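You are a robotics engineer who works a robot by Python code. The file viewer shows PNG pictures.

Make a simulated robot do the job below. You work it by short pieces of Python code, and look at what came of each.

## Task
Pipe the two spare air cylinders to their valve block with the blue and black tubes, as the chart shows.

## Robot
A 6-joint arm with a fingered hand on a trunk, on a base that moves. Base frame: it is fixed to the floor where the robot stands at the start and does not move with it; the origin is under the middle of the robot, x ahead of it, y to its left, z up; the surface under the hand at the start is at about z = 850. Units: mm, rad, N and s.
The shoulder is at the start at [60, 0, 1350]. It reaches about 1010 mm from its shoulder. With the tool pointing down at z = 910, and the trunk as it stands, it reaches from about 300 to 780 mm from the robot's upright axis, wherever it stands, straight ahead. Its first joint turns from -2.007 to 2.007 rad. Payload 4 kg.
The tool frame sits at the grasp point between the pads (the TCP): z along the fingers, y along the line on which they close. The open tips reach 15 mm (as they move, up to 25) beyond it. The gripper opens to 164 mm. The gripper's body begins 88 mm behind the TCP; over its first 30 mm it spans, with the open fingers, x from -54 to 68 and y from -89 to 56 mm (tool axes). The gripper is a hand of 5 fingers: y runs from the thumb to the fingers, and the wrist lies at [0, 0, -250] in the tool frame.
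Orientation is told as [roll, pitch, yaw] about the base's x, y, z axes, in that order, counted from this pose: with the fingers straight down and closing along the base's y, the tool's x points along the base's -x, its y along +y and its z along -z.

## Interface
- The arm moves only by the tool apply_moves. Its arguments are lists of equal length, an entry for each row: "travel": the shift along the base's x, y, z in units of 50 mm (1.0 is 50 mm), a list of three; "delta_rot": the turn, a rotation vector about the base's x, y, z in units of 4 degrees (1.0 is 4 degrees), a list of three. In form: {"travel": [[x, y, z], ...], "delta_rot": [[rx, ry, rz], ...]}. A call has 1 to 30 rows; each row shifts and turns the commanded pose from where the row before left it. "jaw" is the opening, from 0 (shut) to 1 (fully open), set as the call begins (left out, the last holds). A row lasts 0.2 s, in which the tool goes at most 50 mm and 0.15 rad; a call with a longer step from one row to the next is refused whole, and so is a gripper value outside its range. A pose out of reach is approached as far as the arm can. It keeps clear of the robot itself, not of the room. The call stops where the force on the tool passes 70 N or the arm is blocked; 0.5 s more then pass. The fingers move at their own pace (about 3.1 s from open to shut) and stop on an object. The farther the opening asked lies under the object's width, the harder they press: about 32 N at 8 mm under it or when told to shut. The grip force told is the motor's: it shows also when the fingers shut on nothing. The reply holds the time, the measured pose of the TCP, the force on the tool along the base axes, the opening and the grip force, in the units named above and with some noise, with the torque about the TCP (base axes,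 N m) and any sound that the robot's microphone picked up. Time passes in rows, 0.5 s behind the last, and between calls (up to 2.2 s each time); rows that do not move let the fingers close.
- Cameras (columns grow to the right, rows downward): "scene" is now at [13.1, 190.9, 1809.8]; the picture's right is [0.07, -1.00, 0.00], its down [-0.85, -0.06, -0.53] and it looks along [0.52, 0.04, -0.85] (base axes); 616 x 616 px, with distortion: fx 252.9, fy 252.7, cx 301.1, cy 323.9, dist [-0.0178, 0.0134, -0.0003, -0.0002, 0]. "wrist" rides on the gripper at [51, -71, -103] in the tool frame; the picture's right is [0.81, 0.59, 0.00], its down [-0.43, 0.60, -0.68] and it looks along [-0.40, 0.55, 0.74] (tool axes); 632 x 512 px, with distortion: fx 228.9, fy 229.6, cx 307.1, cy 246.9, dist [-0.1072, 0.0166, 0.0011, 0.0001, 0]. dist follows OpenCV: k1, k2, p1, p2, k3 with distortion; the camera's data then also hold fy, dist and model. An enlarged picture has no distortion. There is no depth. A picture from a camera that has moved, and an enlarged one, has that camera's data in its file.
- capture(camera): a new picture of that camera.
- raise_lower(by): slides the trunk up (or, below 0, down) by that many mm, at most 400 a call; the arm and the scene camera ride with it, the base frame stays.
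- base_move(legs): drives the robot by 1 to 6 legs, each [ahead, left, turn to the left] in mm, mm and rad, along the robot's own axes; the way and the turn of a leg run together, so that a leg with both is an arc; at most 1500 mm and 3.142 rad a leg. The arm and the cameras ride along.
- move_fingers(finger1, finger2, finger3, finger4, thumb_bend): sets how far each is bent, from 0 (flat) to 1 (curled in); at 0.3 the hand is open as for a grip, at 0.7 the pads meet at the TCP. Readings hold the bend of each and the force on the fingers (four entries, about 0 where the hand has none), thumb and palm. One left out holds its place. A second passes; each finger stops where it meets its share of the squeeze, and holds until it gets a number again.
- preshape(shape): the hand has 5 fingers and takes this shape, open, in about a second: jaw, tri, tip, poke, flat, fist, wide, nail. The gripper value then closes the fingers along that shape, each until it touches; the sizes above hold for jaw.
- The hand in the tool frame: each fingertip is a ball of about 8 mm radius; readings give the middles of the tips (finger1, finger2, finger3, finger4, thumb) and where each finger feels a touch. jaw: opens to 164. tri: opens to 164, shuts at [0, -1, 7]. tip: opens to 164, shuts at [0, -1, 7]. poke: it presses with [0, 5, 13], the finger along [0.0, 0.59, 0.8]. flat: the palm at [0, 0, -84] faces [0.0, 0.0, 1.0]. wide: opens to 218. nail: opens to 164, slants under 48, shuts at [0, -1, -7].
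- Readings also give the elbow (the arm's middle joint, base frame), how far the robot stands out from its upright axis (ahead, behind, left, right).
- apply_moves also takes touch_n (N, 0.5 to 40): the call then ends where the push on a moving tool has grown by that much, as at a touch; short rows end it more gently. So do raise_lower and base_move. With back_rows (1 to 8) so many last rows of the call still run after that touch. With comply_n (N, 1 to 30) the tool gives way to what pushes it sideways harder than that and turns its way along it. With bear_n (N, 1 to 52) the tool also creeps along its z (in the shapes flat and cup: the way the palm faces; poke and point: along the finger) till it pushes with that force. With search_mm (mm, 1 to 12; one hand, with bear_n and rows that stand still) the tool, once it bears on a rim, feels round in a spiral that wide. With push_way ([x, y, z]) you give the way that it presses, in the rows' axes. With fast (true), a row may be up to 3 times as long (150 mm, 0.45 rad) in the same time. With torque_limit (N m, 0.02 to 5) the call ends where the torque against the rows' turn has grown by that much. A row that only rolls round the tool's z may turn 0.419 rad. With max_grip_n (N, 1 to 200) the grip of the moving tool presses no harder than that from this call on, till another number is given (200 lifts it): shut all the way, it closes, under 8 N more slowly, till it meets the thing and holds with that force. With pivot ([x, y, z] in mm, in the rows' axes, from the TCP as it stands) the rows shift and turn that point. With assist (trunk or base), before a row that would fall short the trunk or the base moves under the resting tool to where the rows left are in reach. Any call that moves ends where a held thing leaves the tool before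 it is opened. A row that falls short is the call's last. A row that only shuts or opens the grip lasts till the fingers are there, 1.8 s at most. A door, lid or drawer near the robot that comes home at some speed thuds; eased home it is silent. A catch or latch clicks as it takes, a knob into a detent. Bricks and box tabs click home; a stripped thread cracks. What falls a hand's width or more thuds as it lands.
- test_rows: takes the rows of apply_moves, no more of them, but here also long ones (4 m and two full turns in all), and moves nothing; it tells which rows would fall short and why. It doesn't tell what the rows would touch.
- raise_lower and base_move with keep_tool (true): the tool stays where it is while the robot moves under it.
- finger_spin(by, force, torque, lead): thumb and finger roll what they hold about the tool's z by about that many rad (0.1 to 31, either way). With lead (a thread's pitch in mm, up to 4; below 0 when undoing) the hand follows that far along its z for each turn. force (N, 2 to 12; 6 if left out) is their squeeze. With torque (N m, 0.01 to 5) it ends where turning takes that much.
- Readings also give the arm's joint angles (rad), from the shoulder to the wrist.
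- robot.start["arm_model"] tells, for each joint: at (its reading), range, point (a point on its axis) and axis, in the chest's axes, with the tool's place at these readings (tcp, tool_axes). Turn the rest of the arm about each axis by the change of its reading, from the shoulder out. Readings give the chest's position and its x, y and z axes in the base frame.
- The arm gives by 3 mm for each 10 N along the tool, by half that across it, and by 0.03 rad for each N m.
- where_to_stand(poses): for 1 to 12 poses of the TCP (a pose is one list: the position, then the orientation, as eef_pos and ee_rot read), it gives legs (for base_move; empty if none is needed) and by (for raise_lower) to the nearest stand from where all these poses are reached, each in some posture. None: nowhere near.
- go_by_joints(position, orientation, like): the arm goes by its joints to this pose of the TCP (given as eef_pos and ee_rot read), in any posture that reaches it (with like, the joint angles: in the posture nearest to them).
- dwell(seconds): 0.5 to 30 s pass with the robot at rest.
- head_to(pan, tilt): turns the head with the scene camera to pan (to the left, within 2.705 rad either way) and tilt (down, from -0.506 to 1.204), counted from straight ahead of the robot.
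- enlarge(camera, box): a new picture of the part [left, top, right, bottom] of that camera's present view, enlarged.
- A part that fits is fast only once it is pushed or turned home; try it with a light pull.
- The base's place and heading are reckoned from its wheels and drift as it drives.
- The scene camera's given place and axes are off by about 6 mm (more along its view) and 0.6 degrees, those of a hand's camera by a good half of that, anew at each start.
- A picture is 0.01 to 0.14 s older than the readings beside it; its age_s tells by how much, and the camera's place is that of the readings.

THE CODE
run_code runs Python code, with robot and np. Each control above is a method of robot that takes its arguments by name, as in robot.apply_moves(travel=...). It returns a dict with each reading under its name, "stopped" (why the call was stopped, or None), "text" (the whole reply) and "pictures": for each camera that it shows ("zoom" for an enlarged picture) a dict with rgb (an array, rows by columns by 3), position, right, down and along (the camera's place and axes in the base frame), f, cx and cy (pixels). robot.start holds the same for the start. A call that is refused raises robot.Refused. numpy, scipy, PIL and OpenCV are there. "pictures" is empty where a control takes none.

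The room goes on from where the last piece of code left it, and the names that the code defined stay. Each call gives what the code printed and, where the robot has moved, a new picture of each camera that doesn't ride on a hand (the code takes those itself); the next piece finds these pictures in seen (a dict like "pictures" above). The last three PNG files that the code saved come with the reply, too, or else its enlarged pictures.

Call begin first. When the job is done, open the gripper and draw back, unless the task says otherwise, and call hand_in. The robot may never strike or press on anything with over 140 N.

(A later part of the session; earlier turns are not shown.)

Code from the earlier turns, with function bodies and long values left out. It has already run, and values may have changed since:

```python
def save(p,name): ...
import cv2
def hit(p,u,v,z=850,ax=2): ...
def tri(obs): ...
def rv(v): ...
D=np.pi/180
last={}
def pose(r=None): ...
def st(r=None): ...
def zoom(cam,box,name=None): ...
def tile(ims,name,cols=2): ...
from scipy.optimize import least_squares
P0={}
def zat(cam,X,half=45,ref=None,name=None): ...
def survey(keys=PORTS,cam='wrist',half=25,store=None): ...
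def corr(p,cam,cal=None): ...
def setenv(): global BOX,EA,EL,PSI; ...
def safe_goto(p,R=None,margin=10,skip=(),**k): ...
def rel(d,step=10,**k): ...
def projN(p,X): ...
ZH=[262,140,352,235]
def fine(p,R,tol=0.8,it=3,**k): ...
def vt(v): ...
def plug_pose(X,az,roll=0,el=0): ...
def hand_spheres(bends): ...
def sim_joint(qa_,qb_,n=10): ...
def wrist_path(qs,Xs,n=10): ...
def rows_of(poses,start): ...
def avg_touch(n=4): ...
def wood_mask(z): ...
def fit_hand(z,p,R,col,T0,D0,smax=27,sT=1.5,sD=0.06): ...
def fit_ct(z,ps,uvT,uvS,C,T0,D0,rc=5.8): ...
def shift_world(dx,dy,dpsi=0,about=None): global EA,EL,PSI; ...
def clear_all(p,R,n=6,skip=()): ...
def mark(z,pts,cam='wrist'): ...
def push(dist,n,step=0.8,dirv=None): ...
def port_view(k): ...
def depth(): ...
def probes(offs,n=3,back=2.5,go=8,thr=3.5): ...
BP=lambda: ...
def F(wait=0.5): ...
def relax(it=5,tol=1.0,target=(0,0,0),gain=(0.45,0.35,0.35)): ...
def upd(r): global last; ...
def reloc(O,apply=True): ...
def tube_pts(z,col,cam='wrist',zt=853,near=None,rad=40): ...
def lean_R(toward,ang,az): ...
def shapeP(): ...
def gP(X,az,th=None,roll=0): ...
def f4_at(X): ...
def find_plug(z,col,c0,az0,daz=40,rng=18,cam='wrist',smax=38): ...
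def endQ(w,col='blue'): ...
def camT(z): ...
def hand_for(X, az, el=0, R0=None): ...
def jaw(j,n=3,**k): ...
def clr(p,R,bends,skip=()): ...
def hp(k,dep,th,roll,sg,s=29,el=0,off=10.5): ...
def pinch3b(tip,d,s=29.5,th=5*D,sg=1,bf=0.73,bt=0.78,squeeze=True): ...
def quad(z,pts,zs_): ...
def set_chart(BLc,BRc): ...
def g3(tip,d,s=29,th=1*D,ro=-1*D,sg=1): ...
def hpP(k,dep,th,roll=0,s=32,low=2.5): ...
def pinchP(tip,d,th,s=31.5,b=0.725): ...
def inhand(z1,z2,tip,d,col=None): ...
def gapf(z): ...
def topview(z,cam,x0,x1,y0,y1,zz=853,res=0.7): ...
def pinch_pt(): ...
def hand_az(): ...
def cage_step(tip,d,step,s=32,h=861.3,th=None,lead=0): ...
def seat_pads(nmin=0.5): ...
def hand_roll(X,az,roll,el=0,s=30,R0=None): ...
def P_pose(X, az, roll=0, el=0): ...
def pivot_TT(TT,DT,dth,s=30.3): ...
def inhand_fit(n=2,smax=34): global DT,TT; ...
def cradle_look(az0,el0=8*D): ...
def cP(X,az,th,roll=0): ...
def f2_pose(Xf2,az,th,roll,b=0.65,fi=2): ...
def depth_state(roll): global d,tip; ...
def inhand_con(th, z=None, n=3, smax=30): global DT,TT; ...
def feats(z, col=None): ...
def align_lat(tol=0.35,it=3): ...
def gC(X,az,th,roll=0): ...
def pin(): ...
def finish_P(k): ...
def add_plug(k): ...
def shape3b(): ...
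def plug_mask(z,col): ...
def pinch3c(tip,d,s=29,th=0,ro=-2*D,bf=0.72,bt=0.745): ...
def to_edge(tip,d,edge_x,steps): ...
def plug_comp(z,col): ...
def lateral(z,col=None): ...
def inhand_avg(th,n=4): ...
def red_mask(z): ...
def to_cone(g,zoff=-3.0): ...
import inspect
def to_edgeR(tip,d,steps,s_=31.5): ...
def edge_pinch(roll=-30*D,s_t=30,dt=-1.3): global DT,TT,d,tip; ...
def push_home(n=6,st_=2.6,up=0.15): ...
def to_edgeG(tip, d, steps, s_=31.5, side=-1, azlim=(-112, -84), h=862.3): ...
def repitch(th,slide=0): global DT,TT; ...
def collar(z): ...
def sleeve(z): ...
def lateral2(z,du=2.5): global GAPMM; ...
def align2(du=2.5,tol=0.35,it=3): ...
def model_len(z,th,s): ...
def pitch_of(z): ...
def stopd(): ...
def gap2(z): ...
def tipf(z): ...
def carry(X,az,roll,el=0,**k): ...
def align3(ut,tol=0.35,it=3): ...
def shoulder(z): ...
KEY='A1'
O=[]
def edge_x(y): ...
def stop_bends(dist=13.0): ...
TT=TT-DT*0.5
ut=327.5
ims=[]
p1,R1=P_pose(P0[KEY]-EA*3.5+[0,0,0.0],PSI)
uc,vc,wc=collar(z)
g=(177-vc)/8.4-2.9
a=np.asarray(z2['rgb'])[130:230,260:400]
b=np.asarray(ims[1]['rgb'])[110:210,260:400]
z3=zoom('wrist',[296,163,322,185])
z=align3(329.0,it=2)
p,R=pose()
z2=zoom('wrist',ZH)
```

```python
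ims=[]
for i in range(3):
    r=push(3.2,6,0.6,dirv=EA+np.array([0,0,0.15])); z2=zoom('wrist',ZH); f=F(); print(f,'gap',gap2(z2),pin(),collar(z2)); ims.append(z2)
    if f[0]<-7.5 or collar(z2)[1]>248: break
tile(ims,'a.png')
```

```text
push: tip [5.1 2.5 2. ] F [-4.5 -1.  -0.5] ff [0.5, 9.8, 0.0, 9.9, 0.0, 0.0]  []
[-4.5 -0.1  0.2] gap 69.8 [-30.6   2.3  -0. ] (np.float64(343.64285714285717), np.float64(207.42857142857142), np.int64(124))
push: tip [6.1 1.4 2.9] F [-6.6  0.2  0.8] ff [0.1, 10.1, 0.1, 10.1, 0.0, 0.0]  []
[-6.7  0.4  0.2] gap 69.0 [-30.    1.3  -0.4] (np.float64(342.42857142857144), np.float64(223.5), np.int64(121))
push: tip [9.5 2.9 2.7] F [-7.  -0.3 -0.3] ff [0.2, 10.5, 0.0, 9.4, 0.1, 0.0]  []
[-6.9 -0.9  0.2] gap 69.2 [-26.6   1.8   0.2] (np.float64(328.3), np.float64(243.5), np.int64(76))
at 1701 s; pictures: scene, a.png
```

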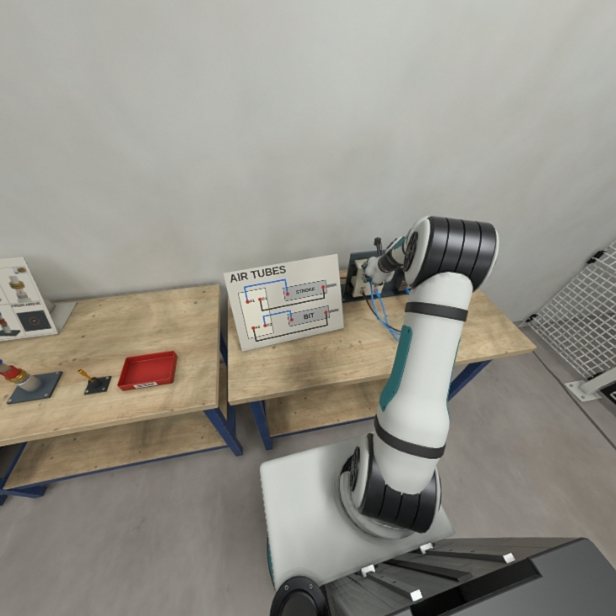

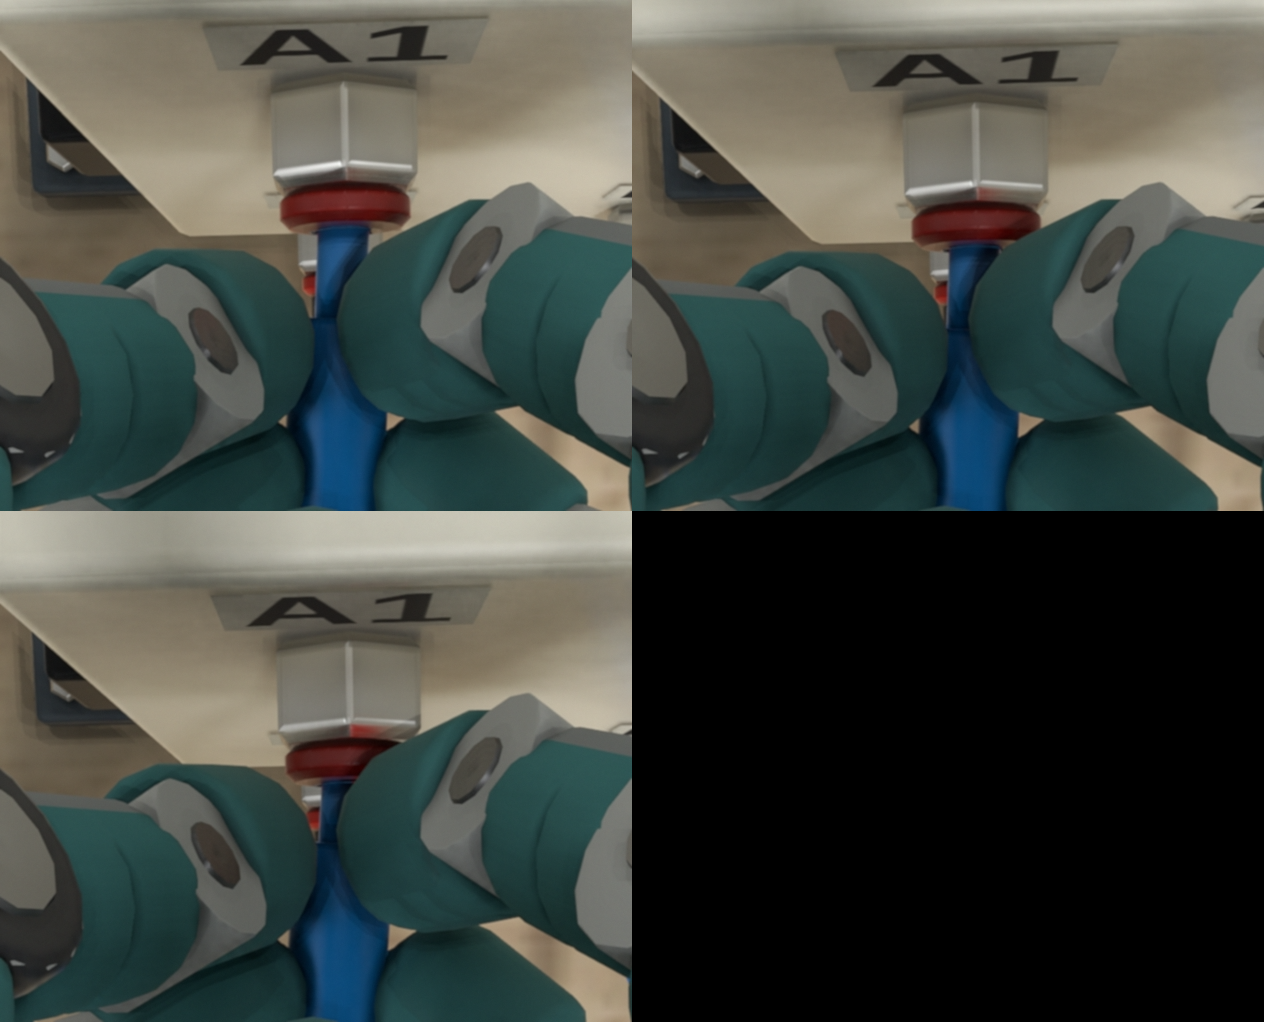

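```python
rel(-EA*2.5-EL*1.2,1.4); upd(robot.move_fingers(finger1=0.585,thumb_bend=0.585)); z=zoom('wrist',ZH); print(F(),pin(),last['finger forces'],gap2(z)); lateral(z); ims=[z]
for i in range(2):
    r=push(3.0,5,0.6,dirv=EA+np.array([0,0,0.1])); z2=zoom('wrist',ZH); f=F(); print(f,'gap',gap2(z2),pin()); lateral(z2)
    if f[0]<-7.5 or GAPMM<5.6: break
ims.append(z2)
if GAPMM<7.5: ims+=to_cone(GAPMM,zoff=-2.3); lateral(ims[-1])
tile(ims,'a.png')
```

```text
[-3.5  0.4 -0.1] [-27.1  -1.    1.4] [0.0, 8.2, 0.0, 8.4, 0.0, 0.1] 70.2
collar u 340.9 v 245.0 w 123 | tip u 339.7 v 265 slope 1.3 sleeve w 100.0  shoulder to face 6.2 mm
push: tip [9.2 1.1 3.4] F [-7.5 -0.4 -1. ] ff [0.1, 10.2, 0.0, 9.8, 0.0, 0.0]  []
[-7.7  0.2  0.1] gap 68.5 [-27.6   0.6   0.2]
collar u 339.7 v 261.4 w 123 | tip u 338.1 v 281 slope 0.9 sleeve w 100.0  shoulder to face 5.6 mm
F [-7.7 -0.2 -0. ] depth 9.3
F [-3.1  0.3 -1.3] depth 8.5
F [-2.  -0.  -0.1] depth 8.0
F [-0.4 -0.4 -0.5] depth 8.1
pinch [-27.1   1.5   1.9]
pads [-34.7  -0.3  -3.3] [-0.1 -0.   0.2] [0.543, 0.588, 0.0, 1.733, 1.218, 0.333, 0.956]
collar u 313.3 v 180.0 w 124 | tip u 310.6 v 200 slope 2.7 sleeve w 101.0  shoulder to face 4.5 mm
at 1713 s; pictures: scene, a.png
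```

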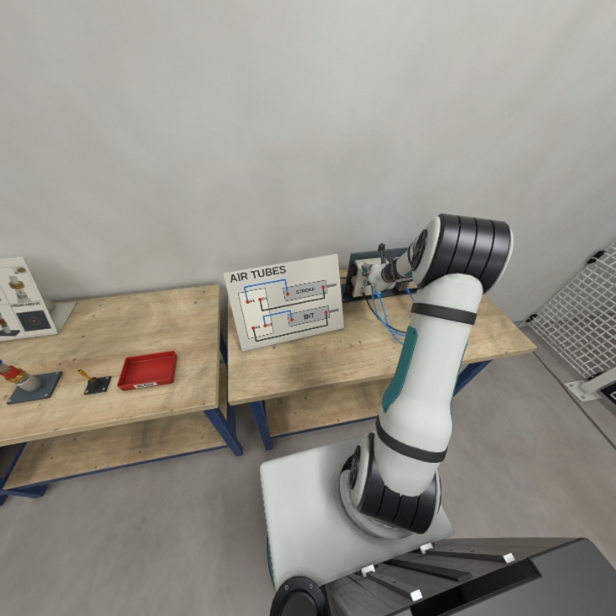

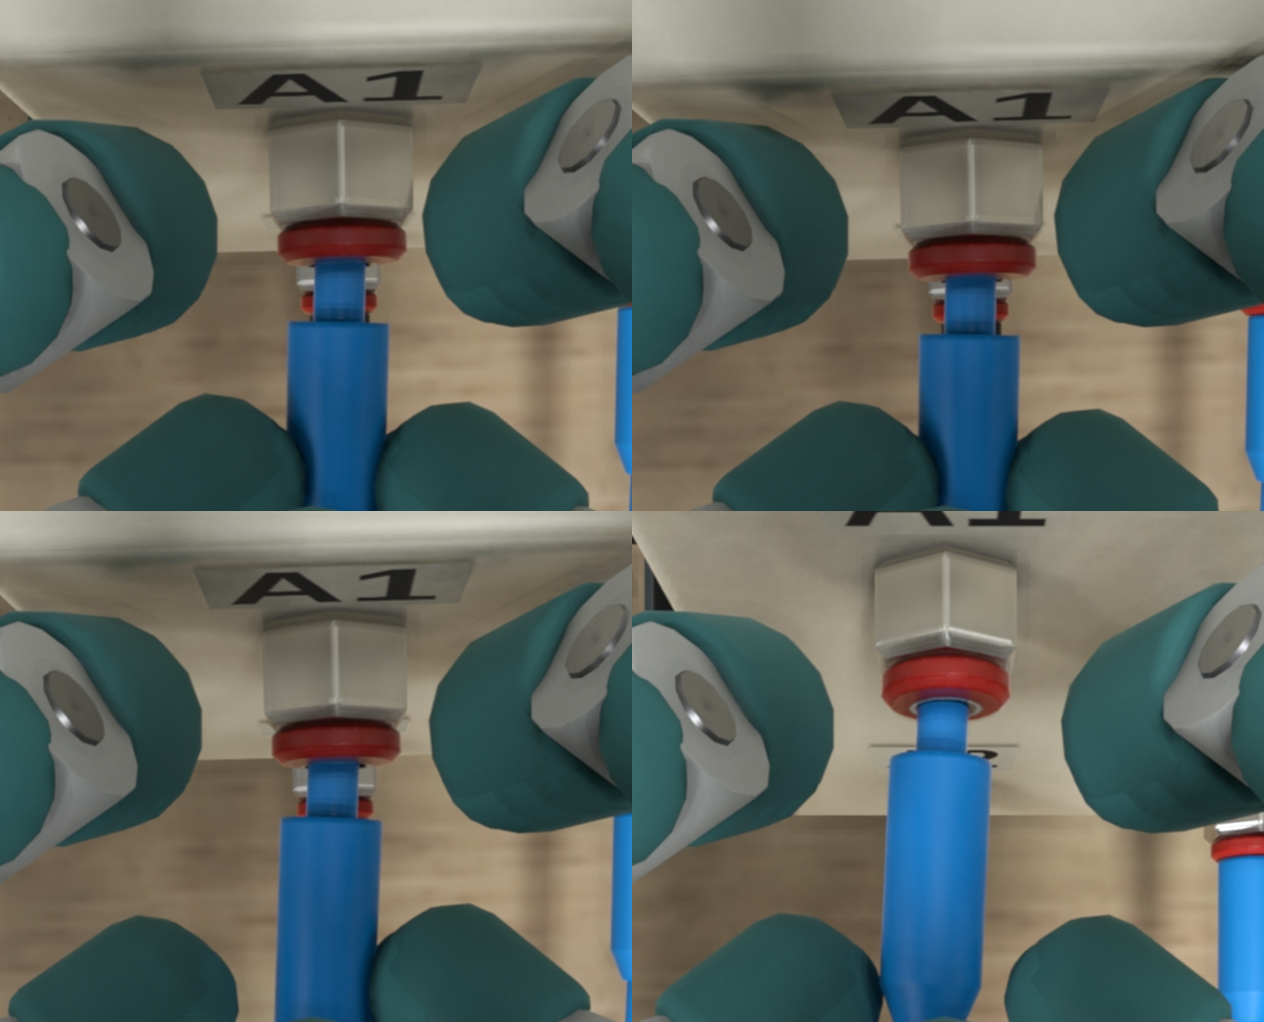

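```python
rel(-EA*3.0+EL*1.3+[0,0,0.2],1.2); z0=zoom('wrist',ZH); lateral(z0)
upd(robot.move_fingers(finger2=0.772,finger4=0.772)); print(pin(),F(),last['finger forces'],BP()@(pinch_pt()-P0[KEY])); z=zoom('wrist',ZH)
rel(-EL*0.8,1)
snap,ims=push_home(n=7,up=0.2); print(snap)
tile([cv2.resize(q['rgb'],None,fx=0.6,fy=0.6) for q in (z0,z)]+ims,'a.png',3)
```

```text
collar u 328.5 v 156.0 w 124 | tip u 326.0 v 176 slope 2.4 sleeve w 100.0  shoulder to face 4.5 mm
[-37.1   1.3   1.8] [-2.7  0.3  0.3] [0.0, 8.6, 0.1, 8.4, 0.1, 0.0] [-39.3   1.5   2.2]
push: tip [-2.9 -1.5  5. ] F [-4.6 -0.  -0.5] ff [0.0, 9.2, 0.1, 9.4, 0.0, 0.1]  []
  F [-6.2  0.1  0.1] [0.0, 9.6, 0.0, 9.3, 0.0, 0.1] pinch [-36.6   0.8   1.1] pads [-38.1  -0.    1.1] gap 38.8
push: tip [-1.5 -0.5  6.4] F [-7.3 -0.2  0. ] ff [0.1, 10.0, 0.0, 10.3, 0.0, 0.0]  []
  F [-7.7  0.3  0.1] [0.0, 10.0, 0.1, 10.3, 0.0, 0.0] pinch [-36.4   0.1   0.5] pads [-38.5   0.7   1.5] gap 39.6
push: tip [-0.2 -1.3  6.5] F [-9.7  0.1 -0.3] ff [0.0, 10.9, 0.0, 11.0, 0.0, 0.1]  []
  F [-10.3   0.3   0.1] [0.0, 10.9, 0.0, 11.0, 0.0, 0.0] pinch [-35.2  -0.2  -0.5] pads [-38.1  -0.4   0.6] gap 40.7
push: tip [ 1.2 -0.2  7.1] F [-13.3  -0.5   1. ] ff [0.0, 12.3, 0.0, 11.8, 0.0, 0.0]  []
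  F [-12.7  -0.2  -0.2] [0.0, 11.9, 0.0, 11.6, 0.0, 0.1] pinch [-34.4  -0.1   0.8] pads [-36.9   0.4   1.6] gap 42.8
push: tip [ 2.4 -0.7  7.5] F [-15.4  -0.7  -0.5] ff [0.1, 12.8, 0.0, 12.3, 0.0, 0.0]  []
  F [-15.   -0.2  -0.1] [0.0, 12.9, 0.0, 12.2, 0.1, 0.0] pinch [-34.    0.4   0.3] pads [-36.1   0.5   0.6] gap 46.5
   >> ['heard: snap']
push: tip [ 6.3 -1.2  7.9] F [-13.4  -0.4   0.2] ff [0.0, 12.2, 0.1, 11.4, 0.0, 0.1]  ['heard: snap']
  F [-13.   -0.9   0.2] [0.1, 11.8, 0.0, 11.0, 0.1, 0.0] pinch [-29.8  -0.1   0.9] pads [-32.1  -0.7   1.7] gap 45.5
True
at 1726 s; pictures: scene, a.png
```

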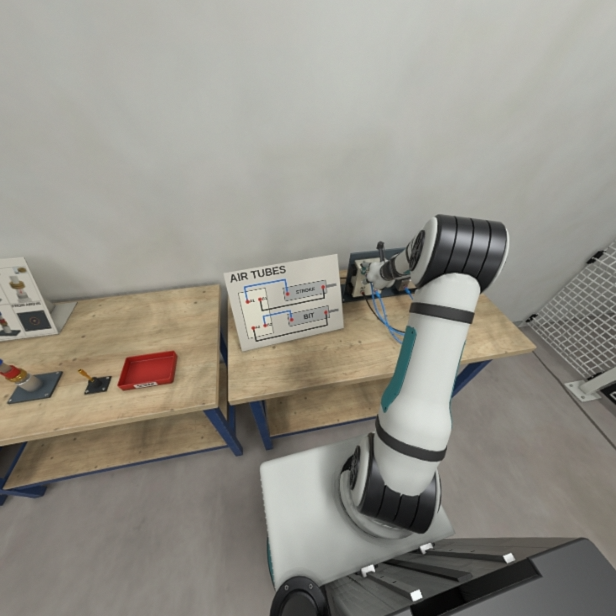

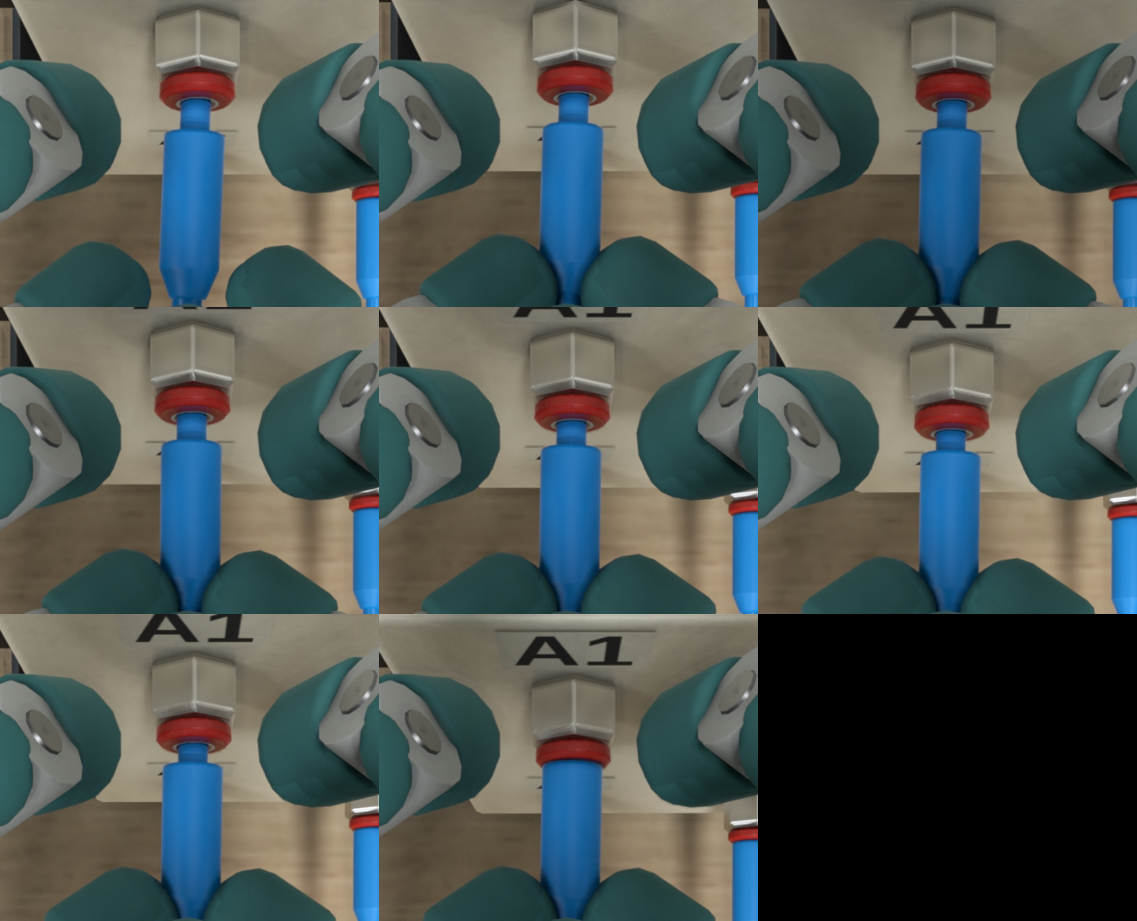

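```python
ims=finish_P(KEY); add_plug(KEY)
p,R=pose(); safe_goto(p-EA*50+[0,0,60],R,margin=3); st()
w=robot.capture(camera='wrist')['pictures']['wrist']
tile(ims+[w],'a.png')
for k,(c,Rb,h) in BOX.items():
    if not k.startswith(('fit','plug')): print(k,np.round(c),np.round(h),np.round(Rb[:,0],3),np.round(Rb[:,2],2))
```

```text
F [-12.8  -0.7   0.4] depth 6.2
F [-5.2 -1.  -1.4] depth 5.6
F [-2.1 -0.5 -2.3] depth 3.9
F [-0.2 -0.4 -1.9] depth 2.1
pads [-34.6   0.4  -1.1]
clear (3.2, 'block', 'f5.2')
grip [-20.3  -0.2  -0.4] [-3.   0.1 -0. ] [0.1, 8.6, 0.0, 8.6, 0.1, 0.1]
pull [ 1.3  0.1 -1. ] [-22.4  -1.    1.5]
pull [ 4.9 -0.3 -1.8] [-23.4  -0.4   2.2]
F [ 4.8 -0.3 -1.2] depth 10.3
F [ 3.1 -0.4  0. ] depth 10.6
pos [561.3, 275.4, 1117.8] rot [-0.647, 0.421, 1.988] F [-0.8, -0.2, -0.2] op 25.1 g 0.0 ff [0.0, 0.0, 0.1, 0.0, 0.0, 0.1] q [0.613, 0.283, 0.0, 1.927, 0.983, 0.431, 1.162] 
block [713. 234. 972.] [29. 66. 80.] [ 1.  -0.1  0. ] [0. 0. 1.]
cyl [698. -26. 972.] [ 29. 115.  78.] [ 1.  -0.1  0. ] [0. 0. 1.]
rods [ 689. -174.  972.] [10. 55. 58.] [ 1.  -0.1  0. ] [0. 0. 1.]
panel [733.  41. 968.] [  6. 285. 118.] [ 1.  -0.1  0. ] [0. 0. 1.]
pbase [744.  41. 853.] [ 62. 285.   9.] [ 1.  -0.1  0. ] [0. 0. 1.]
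table [648. 250. 830.] [330. 595.  20.] [ 1.  -0.1  0. ] [0. 0. 1.]
wall [1016.  -52. 1250.] [  82. 3000. 1250.] [ 1.  -0.1  0. ] [0. 0. 1.]
chart [630. 598. 983.] [  4. 213. 154.] [ 0.9  0.  -0.5] [0.5 0.  0.9]
chartbase [651. 599. 851.] [ 95. 213.   2.] [1. 0. 0.] [0. 0. 1.]
chartgus [686. 601. 921.] [60.  8. 70.] [1. 0. 0.] [0. 0. 1.]
at 1744 s; pictures: scene, a.png
```

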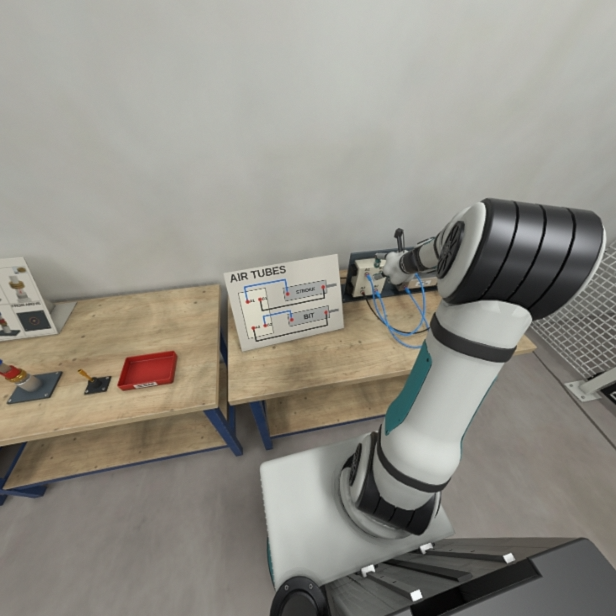

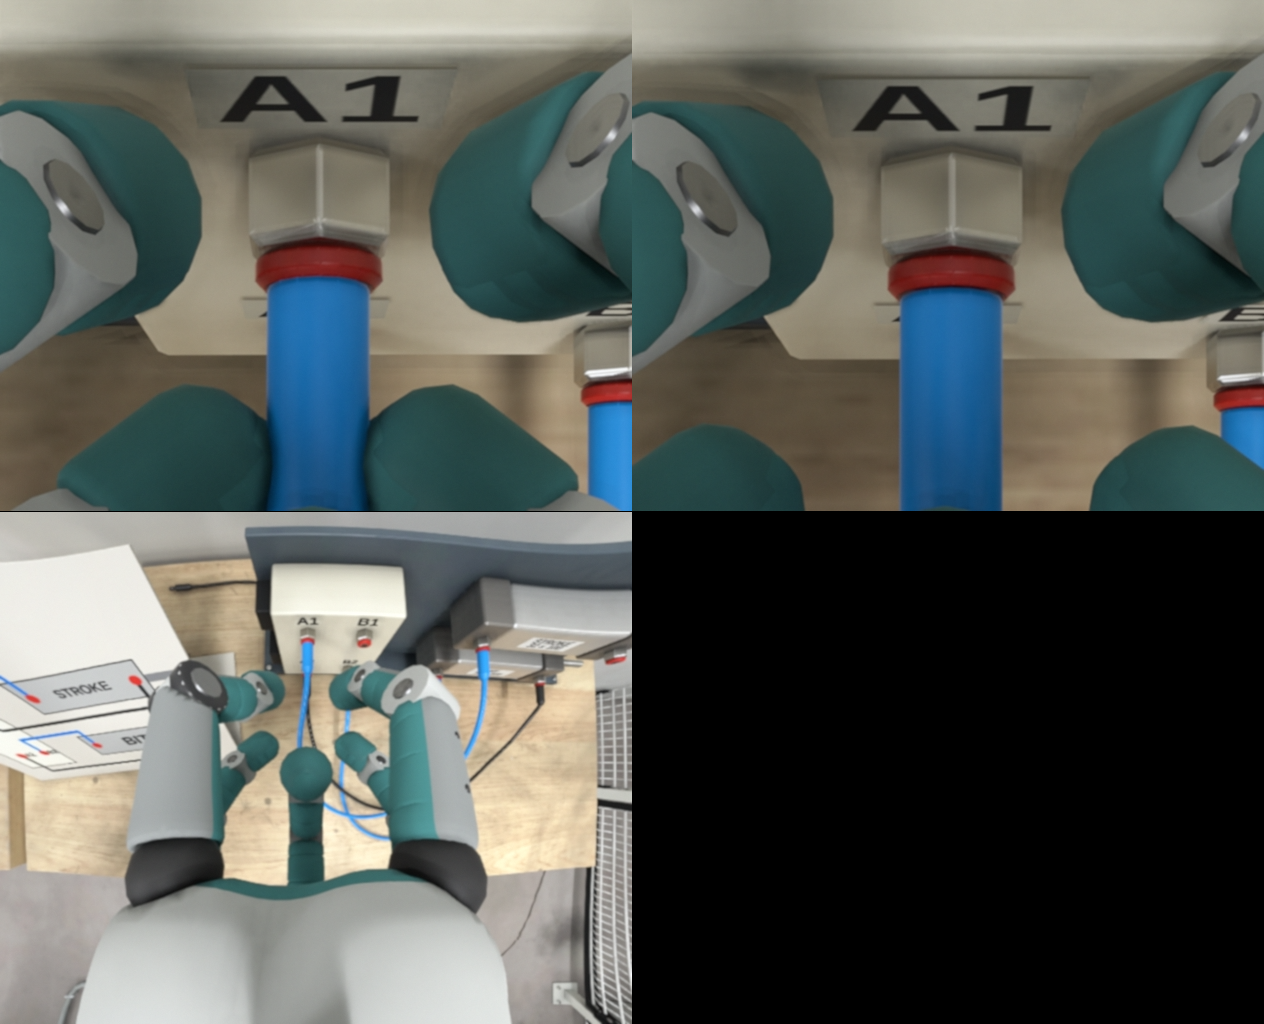

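```python
safe_goto(*gP([430,430,1080],30*D,30*D)); safe_goto(*gP([390,560,1090],75*D,15*D)); st(); print(last['stands out'],last['trunk travel left (down, up)'])
upd(robot.base_move(legs=[[0,-900,0]])); print(last['stopped'],last['robot x, y, heading'])
upd(robot.head_to(pan=-0.9,tilt=0.9)); s1=robot.capture(camera='scene')['pictures']['scene']
upd(robot.head_to(pan=-1.6,tilt=1.0)); s2=robot.capture(camera='scene')['pictures']['scene']
tile([s1,s2],'a.png')
```

```text
pos [390.6, 563.6, 1100.1] rot [-0.217, 0.148, -2.795] F [-1.2, -0.2, 0.2] op 25.1 g 0.0 ff [0.1, 0.1, 0.0, 0.0, 0.0, 0.1] q [0.176, -0.023, 0.0, 2.187, 0.318, 0.981, 0.859] 
[520.0, 331.0, 309.0, 308.0] [-710.0, 280.0]
None [-69.0, -344.4, -0.009]
at 1757 s; pictures: scene, a.png
```

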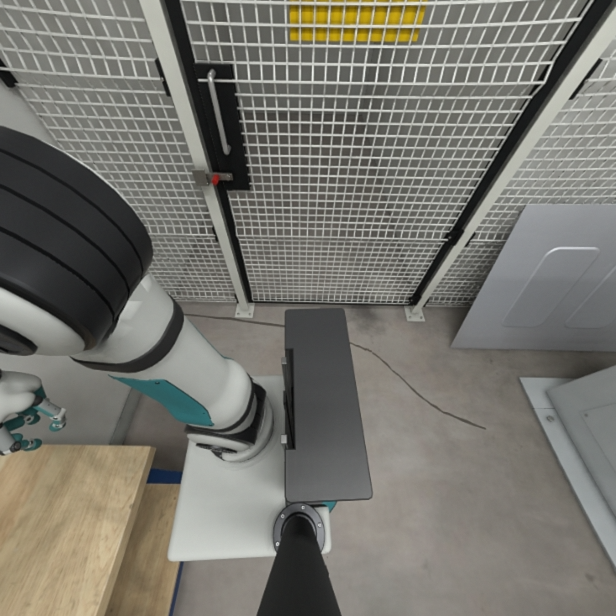

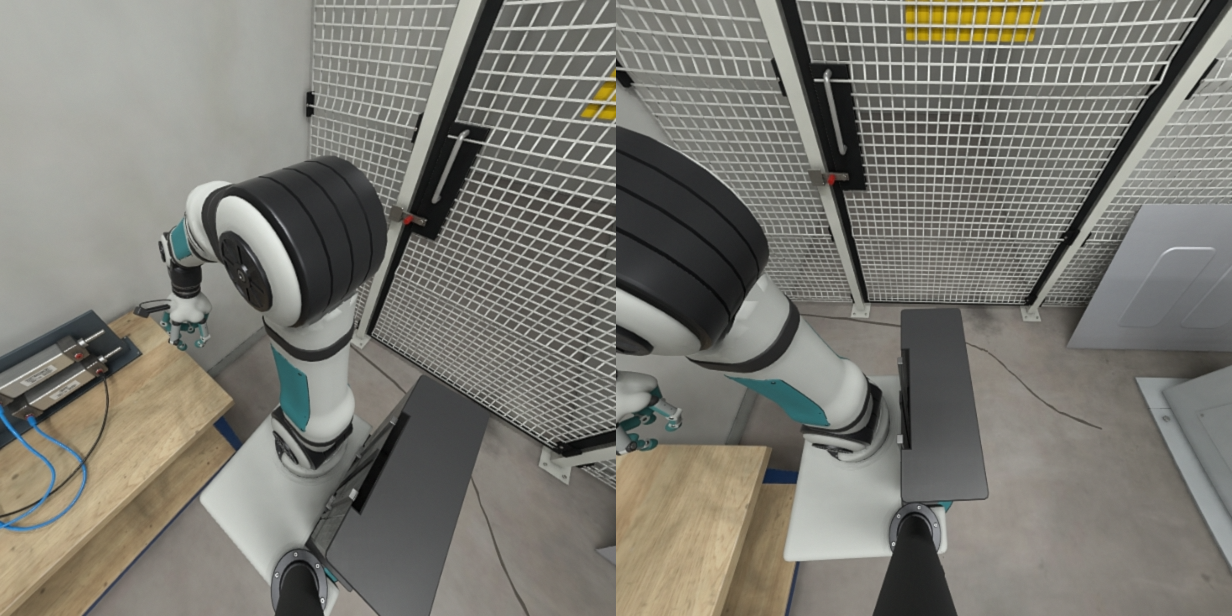

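```python
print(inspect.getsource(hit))
c=corr(s2,'scene'); c1=corr(s1,'scene')
for nm,uv in dict(foot1a=(236,319),foot1b=(254,319),foot2a=(407,321),foot2b=(424,321),rail1=(262,303),rail2=(400,304),rail0=(185,302),sheet=(452,348)).items(): print(nm,np.round(hit(c,uv,0)))
for nm,uv in dict(cornerFR=(155,447),right2=(20,445)).items(): print(nm,np.round(hit(c,uv,850)))
for nm,uv in dict(cornerFR=(234,400),cornerBR=(138,305)).items(): print(nm,np.round(hit(c1,uv,850)))
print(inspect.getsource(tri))
O=[]; upd(robot.head_to(pan=0.25,tilt=0.85)); print(survey(keys=['B1','SR'],cam='scene',half=12,store=O)); reloc(O,apply=False)
save(robot.capture(camera='scene')['pictures']['scene'],'a.png')
```

```text
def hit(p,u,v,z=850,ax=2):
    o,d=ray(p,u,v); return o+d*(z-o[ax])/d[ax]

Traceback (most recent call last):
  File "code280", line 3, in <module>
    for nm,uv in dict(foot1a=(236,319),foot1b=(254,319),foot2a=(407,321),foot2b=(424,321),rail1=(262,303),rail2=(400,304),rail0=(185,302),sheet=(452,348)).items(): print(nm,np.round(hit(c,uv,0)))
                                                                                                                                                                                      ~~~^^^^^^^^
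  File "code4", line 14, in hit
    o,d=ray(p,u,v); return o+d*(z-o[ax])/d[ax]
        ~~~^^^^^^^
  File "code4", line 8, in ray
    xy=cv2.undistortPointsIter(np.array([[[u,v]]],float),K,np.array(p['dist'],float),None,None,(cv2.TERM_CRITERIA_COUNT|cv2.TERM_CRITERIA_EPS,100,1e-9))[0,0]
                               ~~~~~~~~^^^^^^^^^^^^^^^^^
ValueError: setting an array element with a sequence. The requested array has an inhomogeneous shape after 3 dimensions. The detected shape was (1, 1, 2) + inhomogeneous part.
at 1757 s; pictures: none, as the robot has not moved
```

```python
for nm,uv in dict(foot1a=(236,319),foot1b=(254,319),foot2a=(407,321),foot2b=(424,321),rail1=(262,303),rail2=(400,304),rail0=(185,302),sheet=(452,348)).items(): print(nm,np.round(hit(c,*uv,0)))
for nm,uv in dict(cornerFR=(155,447),right2=(20,445)).items(): print(nm,np.round(hit(c,*uv,850)))
for nm,uv in dict(cornerFR=(234,400),cornerBR=(138,305)).items(): print(nm,np.round(hit(c1,*uv,850)))
for yy in (-1130,-1180): print('handle',np.round(hit(c,212,75,yy,1)),np.round(hit(c,228,152,yy,1)),'latch',np.round(hit(c,215,180,yy,1)))
O=[]; upd(robot.head_to(pan=0.25,tilt=0.85)); print(survey(keys=['B1','SR'],cam='scene',half=12,store=O)); reloc(O,apply=False)
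save(robot.capture(camera='scene')['pictures']['scene'],'a.png')
```

```text
foot1a [  320. -1345.     0.]
foot1b [  180. -1339.     0.]
foot2a [-1013. -1271.    -0.]
foot2b [-1147. -1265.     0.]
rail1 [  124. -1494.     0.]
rail2 [-1001. -1438.     0.]
rail0 [  752. -1530.     0.]
sheet [-1281. -1023.     0.]
cornerFR [ 276. -337.  850.]
right2 [ 655. -361.  850.]
cornerFR [ 283. -338.  850.]
cornerBR [ 919. -376.  850.]
handle [   58. -1130.  1440.] [   60. -1130.  1262.] latch [  125. -1130.  1176.]
handle [   69. -1180.  1428.] [   71. -1180.  1241.] latch [  139. -1180.  1150.]
['B1', 'SR']
reloc [  2.  -12.9  -0.    0. ] res [ 0.1  0.1 -0.2 -0.1]
at 1759 s; pictures: scene, a.png
```

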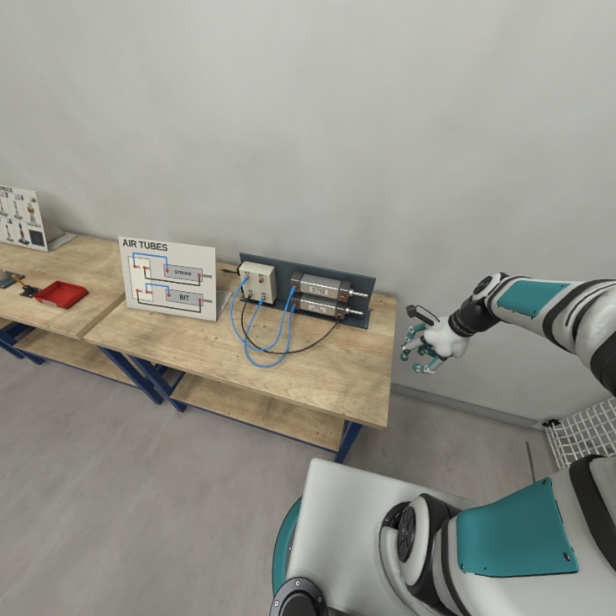

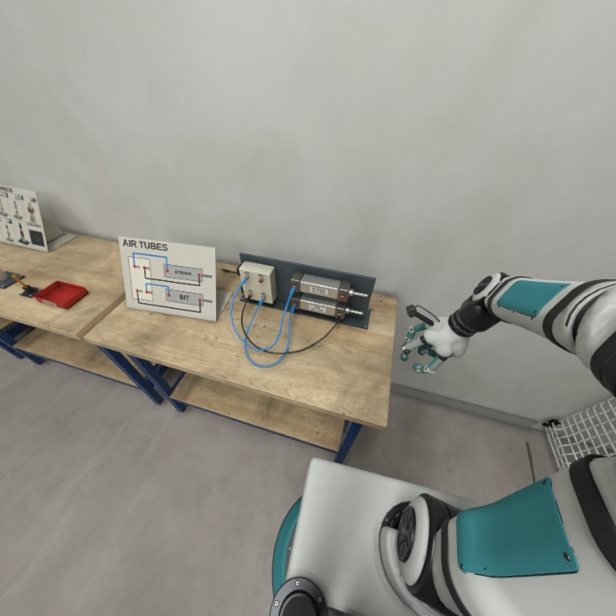

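```python
reloc(O)
upd(robot.raise_lower(by=110))
upd(robot.base_move(legs=[[0,-430,0],[0,0,1.05]])); print(last['stopped'],last['robot x, y, heading'])
x,y,h=last['robot x, y, heading']; dv=rv([0,0,-h])@np.array([430-x,-780-y,0])
upd(robot.base_move(legs=[[float(dv[0]),float(dv[1]),0]])); print(last['stopped'],last['robot x, y, heading']); st()
upd(robot.head_to(pan=0.0,tilt=0.85)); s=robot.capture(camera='scene')['pictures']['scene']
save(zat('scene',[800,-150,900],90,s),'a.png')
```

```text
reloc [  2.  -12.9  -0.    0. ] res [ 0.1  0.1 -0.2 -0.1]
None [-69.4, -776.1, 1.071]
None [426.3, -782.1, 1.07]
pos [650.5, -376.8, 1209.8] rot [-0.219, 0.149, -1.728] F [0.2, 0.2, -0.2] op 25.1 g 0.0 ff [0.0, 0.0, 0.1, 0.0, 0.0, 0.0] q [0.18, -0.021, 0.0, 2.187, 0.321, 0.979, 0.855]
at 1770 s; pictures: scene, a.png
```

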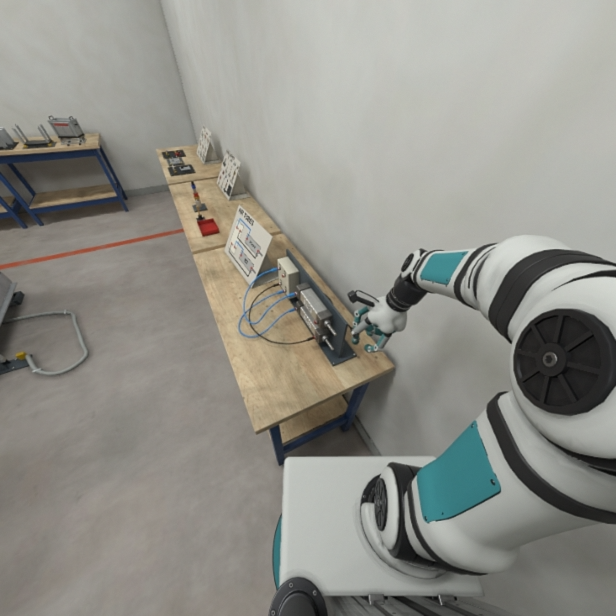

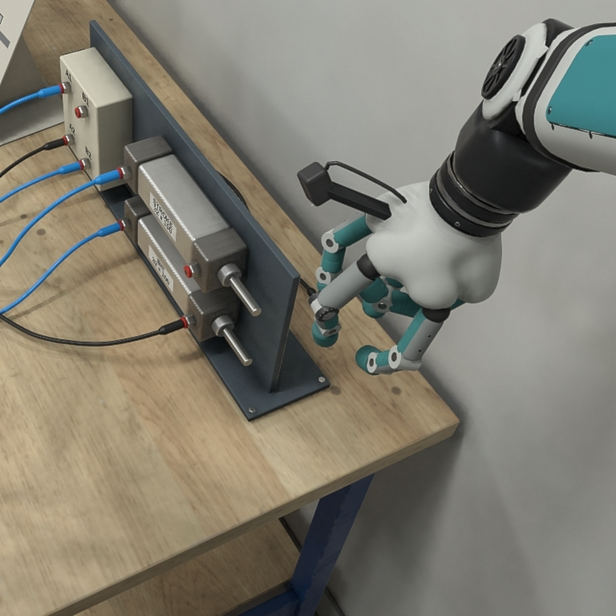

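```python
zs=[zat('scene',X,14,s) for X in (P0['B1'],P0['SR'],[279,-338,850],[919,-376,850])]
ims=[]
for z,X in zip(zs,(P0['B1'],P0['SR'],[279,-338,850],[919,-376,850])):
    im=np.ascontiguousarray(z['rgb']).astype(np.uint8).copy(); uv=projN(corr(z,'scene'),np.array([X],float))[0]; cv2.circle(im,(int(uv[0]),int(uv[1])),4,(0,255,0),-1); ims.append(im)
tile(ims,'a.png')
```

```text
at 1770 s; pictures: a.png
```

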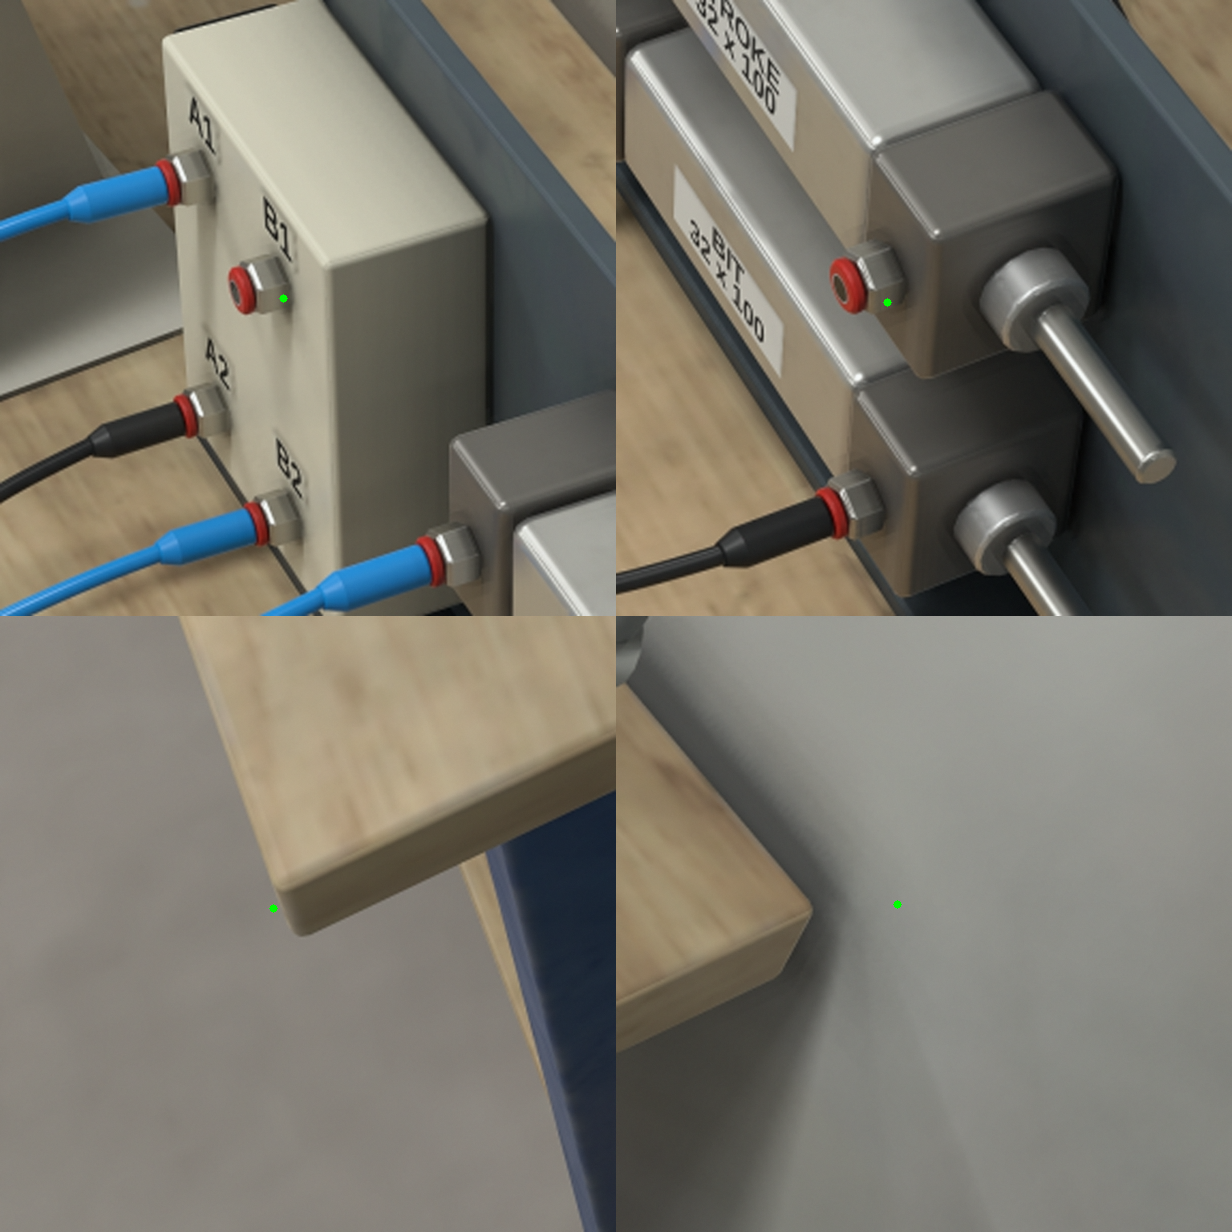

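```python
def hitN(z,cam,uv,zz):
    c=corr(z,cam); s=least_squares(lambda x:projN(c,np.array([[x[0],x[1],zz]]))[0]-uv,c['position'][:2]+c['along'][:2]*(zz-c['position'][2])/c['along'][2]); return np.r_[s.x,zz]
Q=[hitN(z,'scene',np.array(uv,float),zz) for z,uv,zz in zip(zs,((237,292),(225,287),(281,273),(195,292)),(P0['B1'][2],P0['SR'][2],850,850))]
print(Q,Q[0]-P0['B1'],Q[1]-P0['SR'])
a=Q[0]-Q[1]; b=P0['B1']-P0['SR']; dpsi=np.arctan2(a[1],a[0])-np.arctan2(b[1],b[0]); e=Q[3]-Q[2]; print('dpsi',dpsi/D,'edge az',np.arctan2(e[1],e[0])/D,np.linalg.norm(e),PSI/D)
mid=0.5*(P0['B1']+P0['SR']); sh=0.5*(Q[0]+Q[1])-mid; shift_world(sh[0],sh[1],dpsi,mid)
CFR,CBR=Q[2],Q[3]
safe_goto(*gP([760,-330,1130],100*D,25*D)); st()
w=robot.capture(camera='wrist')['pictures']['wrist']; save(w,'a.png')
```

```text
[array([ 658.5,  202.9, 1020. ]), array([ 642.8, -119.1, 1018.3]), array([ 282.1, -334.7,  850. ]), array([ 897.1, -365.3,  850. ])] [-11.3   9.7   0. ] [-7.9 10.4  0. ]
dpsi 0.5939350728602878 edge az -2.854186846107265 615.8077017597292 -3.94716332653654
pos [759.7, -328.9, 1137.2] rot [-0.364, 0.25, -2.385] F [0.1, 0.7, 0.2] op 25.1 g 0.1 ff [0.0, 0.1, 0.0, 0.0, 0.0, 0.0] q [0.34, 0.244, 0.0, 2.117, 0.646, 0.642, 1.004]
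at 1772 s; pictures: scene, a.png
```

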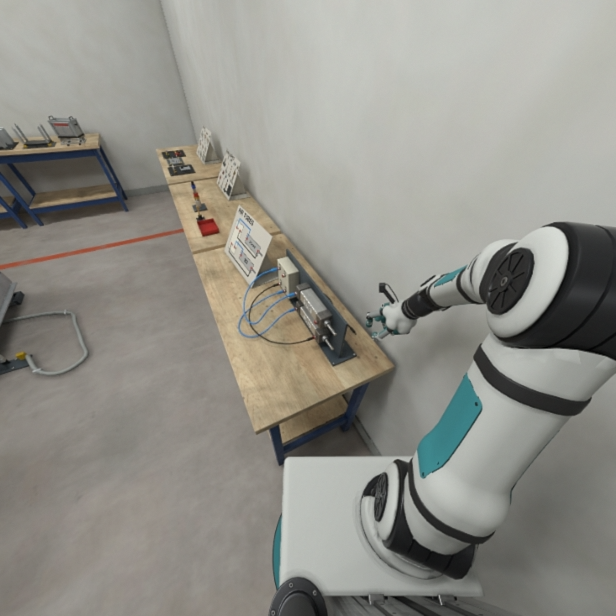

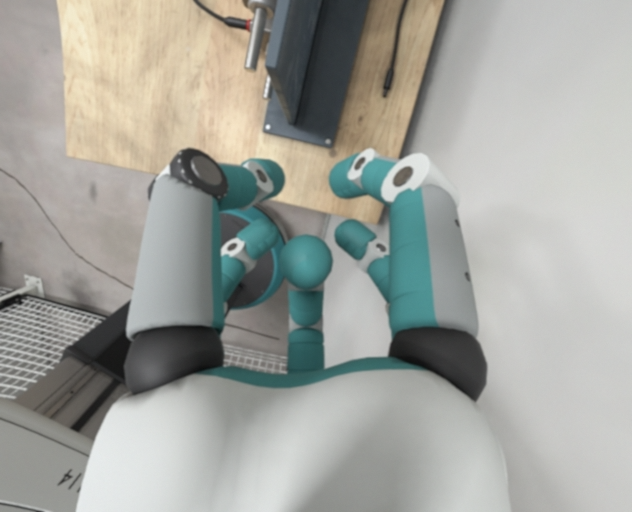

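```python
COL='black'
zw=zoom('wrist',[250,0,470,180]); tv=topview(zw,'wrist',660,960,-320,0,zz=853,res=0.55)
tip,d,im=find_plug(zat('wrist',[852,-130,856],30,w),COL,[852,-128,856],-95*D,daz=20,rng=24,smax=45)
s=robot.capture(camera='scene')['pictures']['scene']; zf=zoom('scene',[330,390,410,470])
tile([zw,tv,im[0],zf],'a.png')
```

```text
search score 0.44 plug tip [ 858.3 -150.5  856. ] az -92.5 el 0.0 med res 0.21 n 63
at 1772 s; pictures: a.png
```

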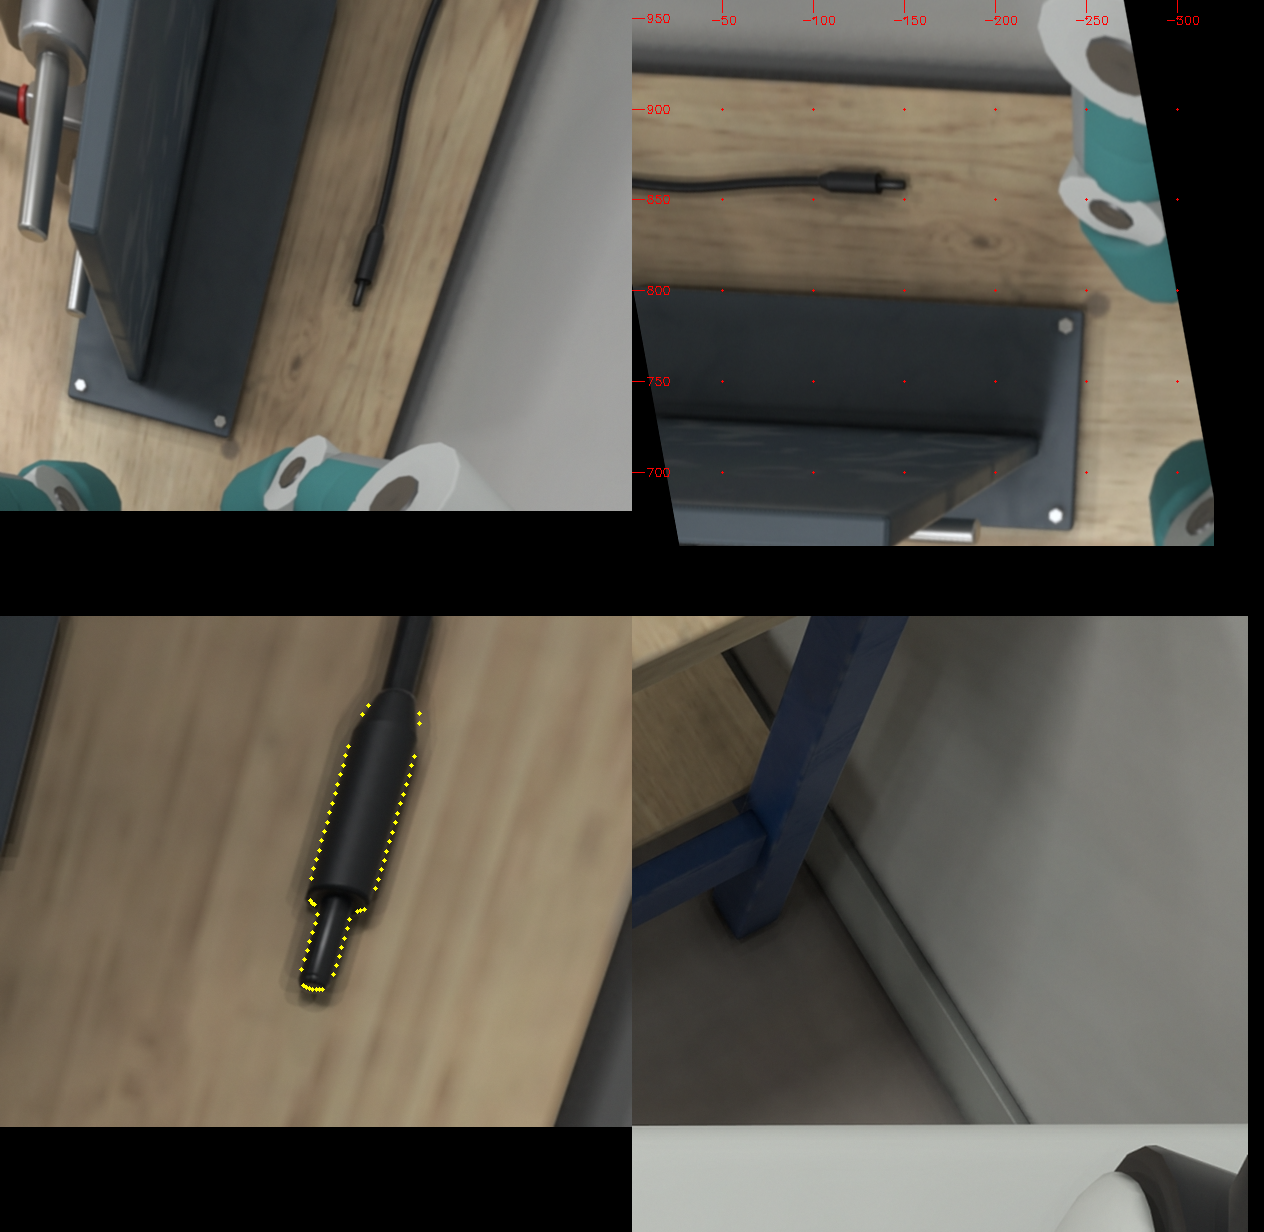

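```python
W1=hitN(zf,'scene',np.array([336.,506]),0); W2=hitN(zf,'scene',np.array([173.,246]),0); print(W1,W2,EA@(W1-CBR),EA@(W2-CBR))
c,Rb,h=BOX['wall']; print('old wall face rel. to bench rear corner',EA@(c-CBR)-h[0],Rb[:,0],EA)
for k in ('panel','pbase','rods','table'): c,Rb,h=BOX[k]; print(k,np.round(c),h,np.round(c-Rb[:,1]*h[1]))
```

```text
[ 893.8 -525.2    0. ] [ 903.  -285.2    0. ] 6.050162002593611 1.107082655281272
old wall face rel. to bench rear corner 11.298771821386325 [ 1. -0.  0.] [ 1.  -0.1  0. ]
panel [725.  39. 968.] [  6.  285.  118.5] [ 708. -245.  968.]
pbase [737.  39. 853.] [ 62.5 285.    9. ] [ 720. -246.  853.]
rods [ 684. -176.  972.] [10.  55.  57.5] [ 681. -231.  972.]
table [639. 247. 830.] [330. 595.  20.] [ 609. -347.  830.]
at 1772 s; pictures: none, as the robot has not moved
```

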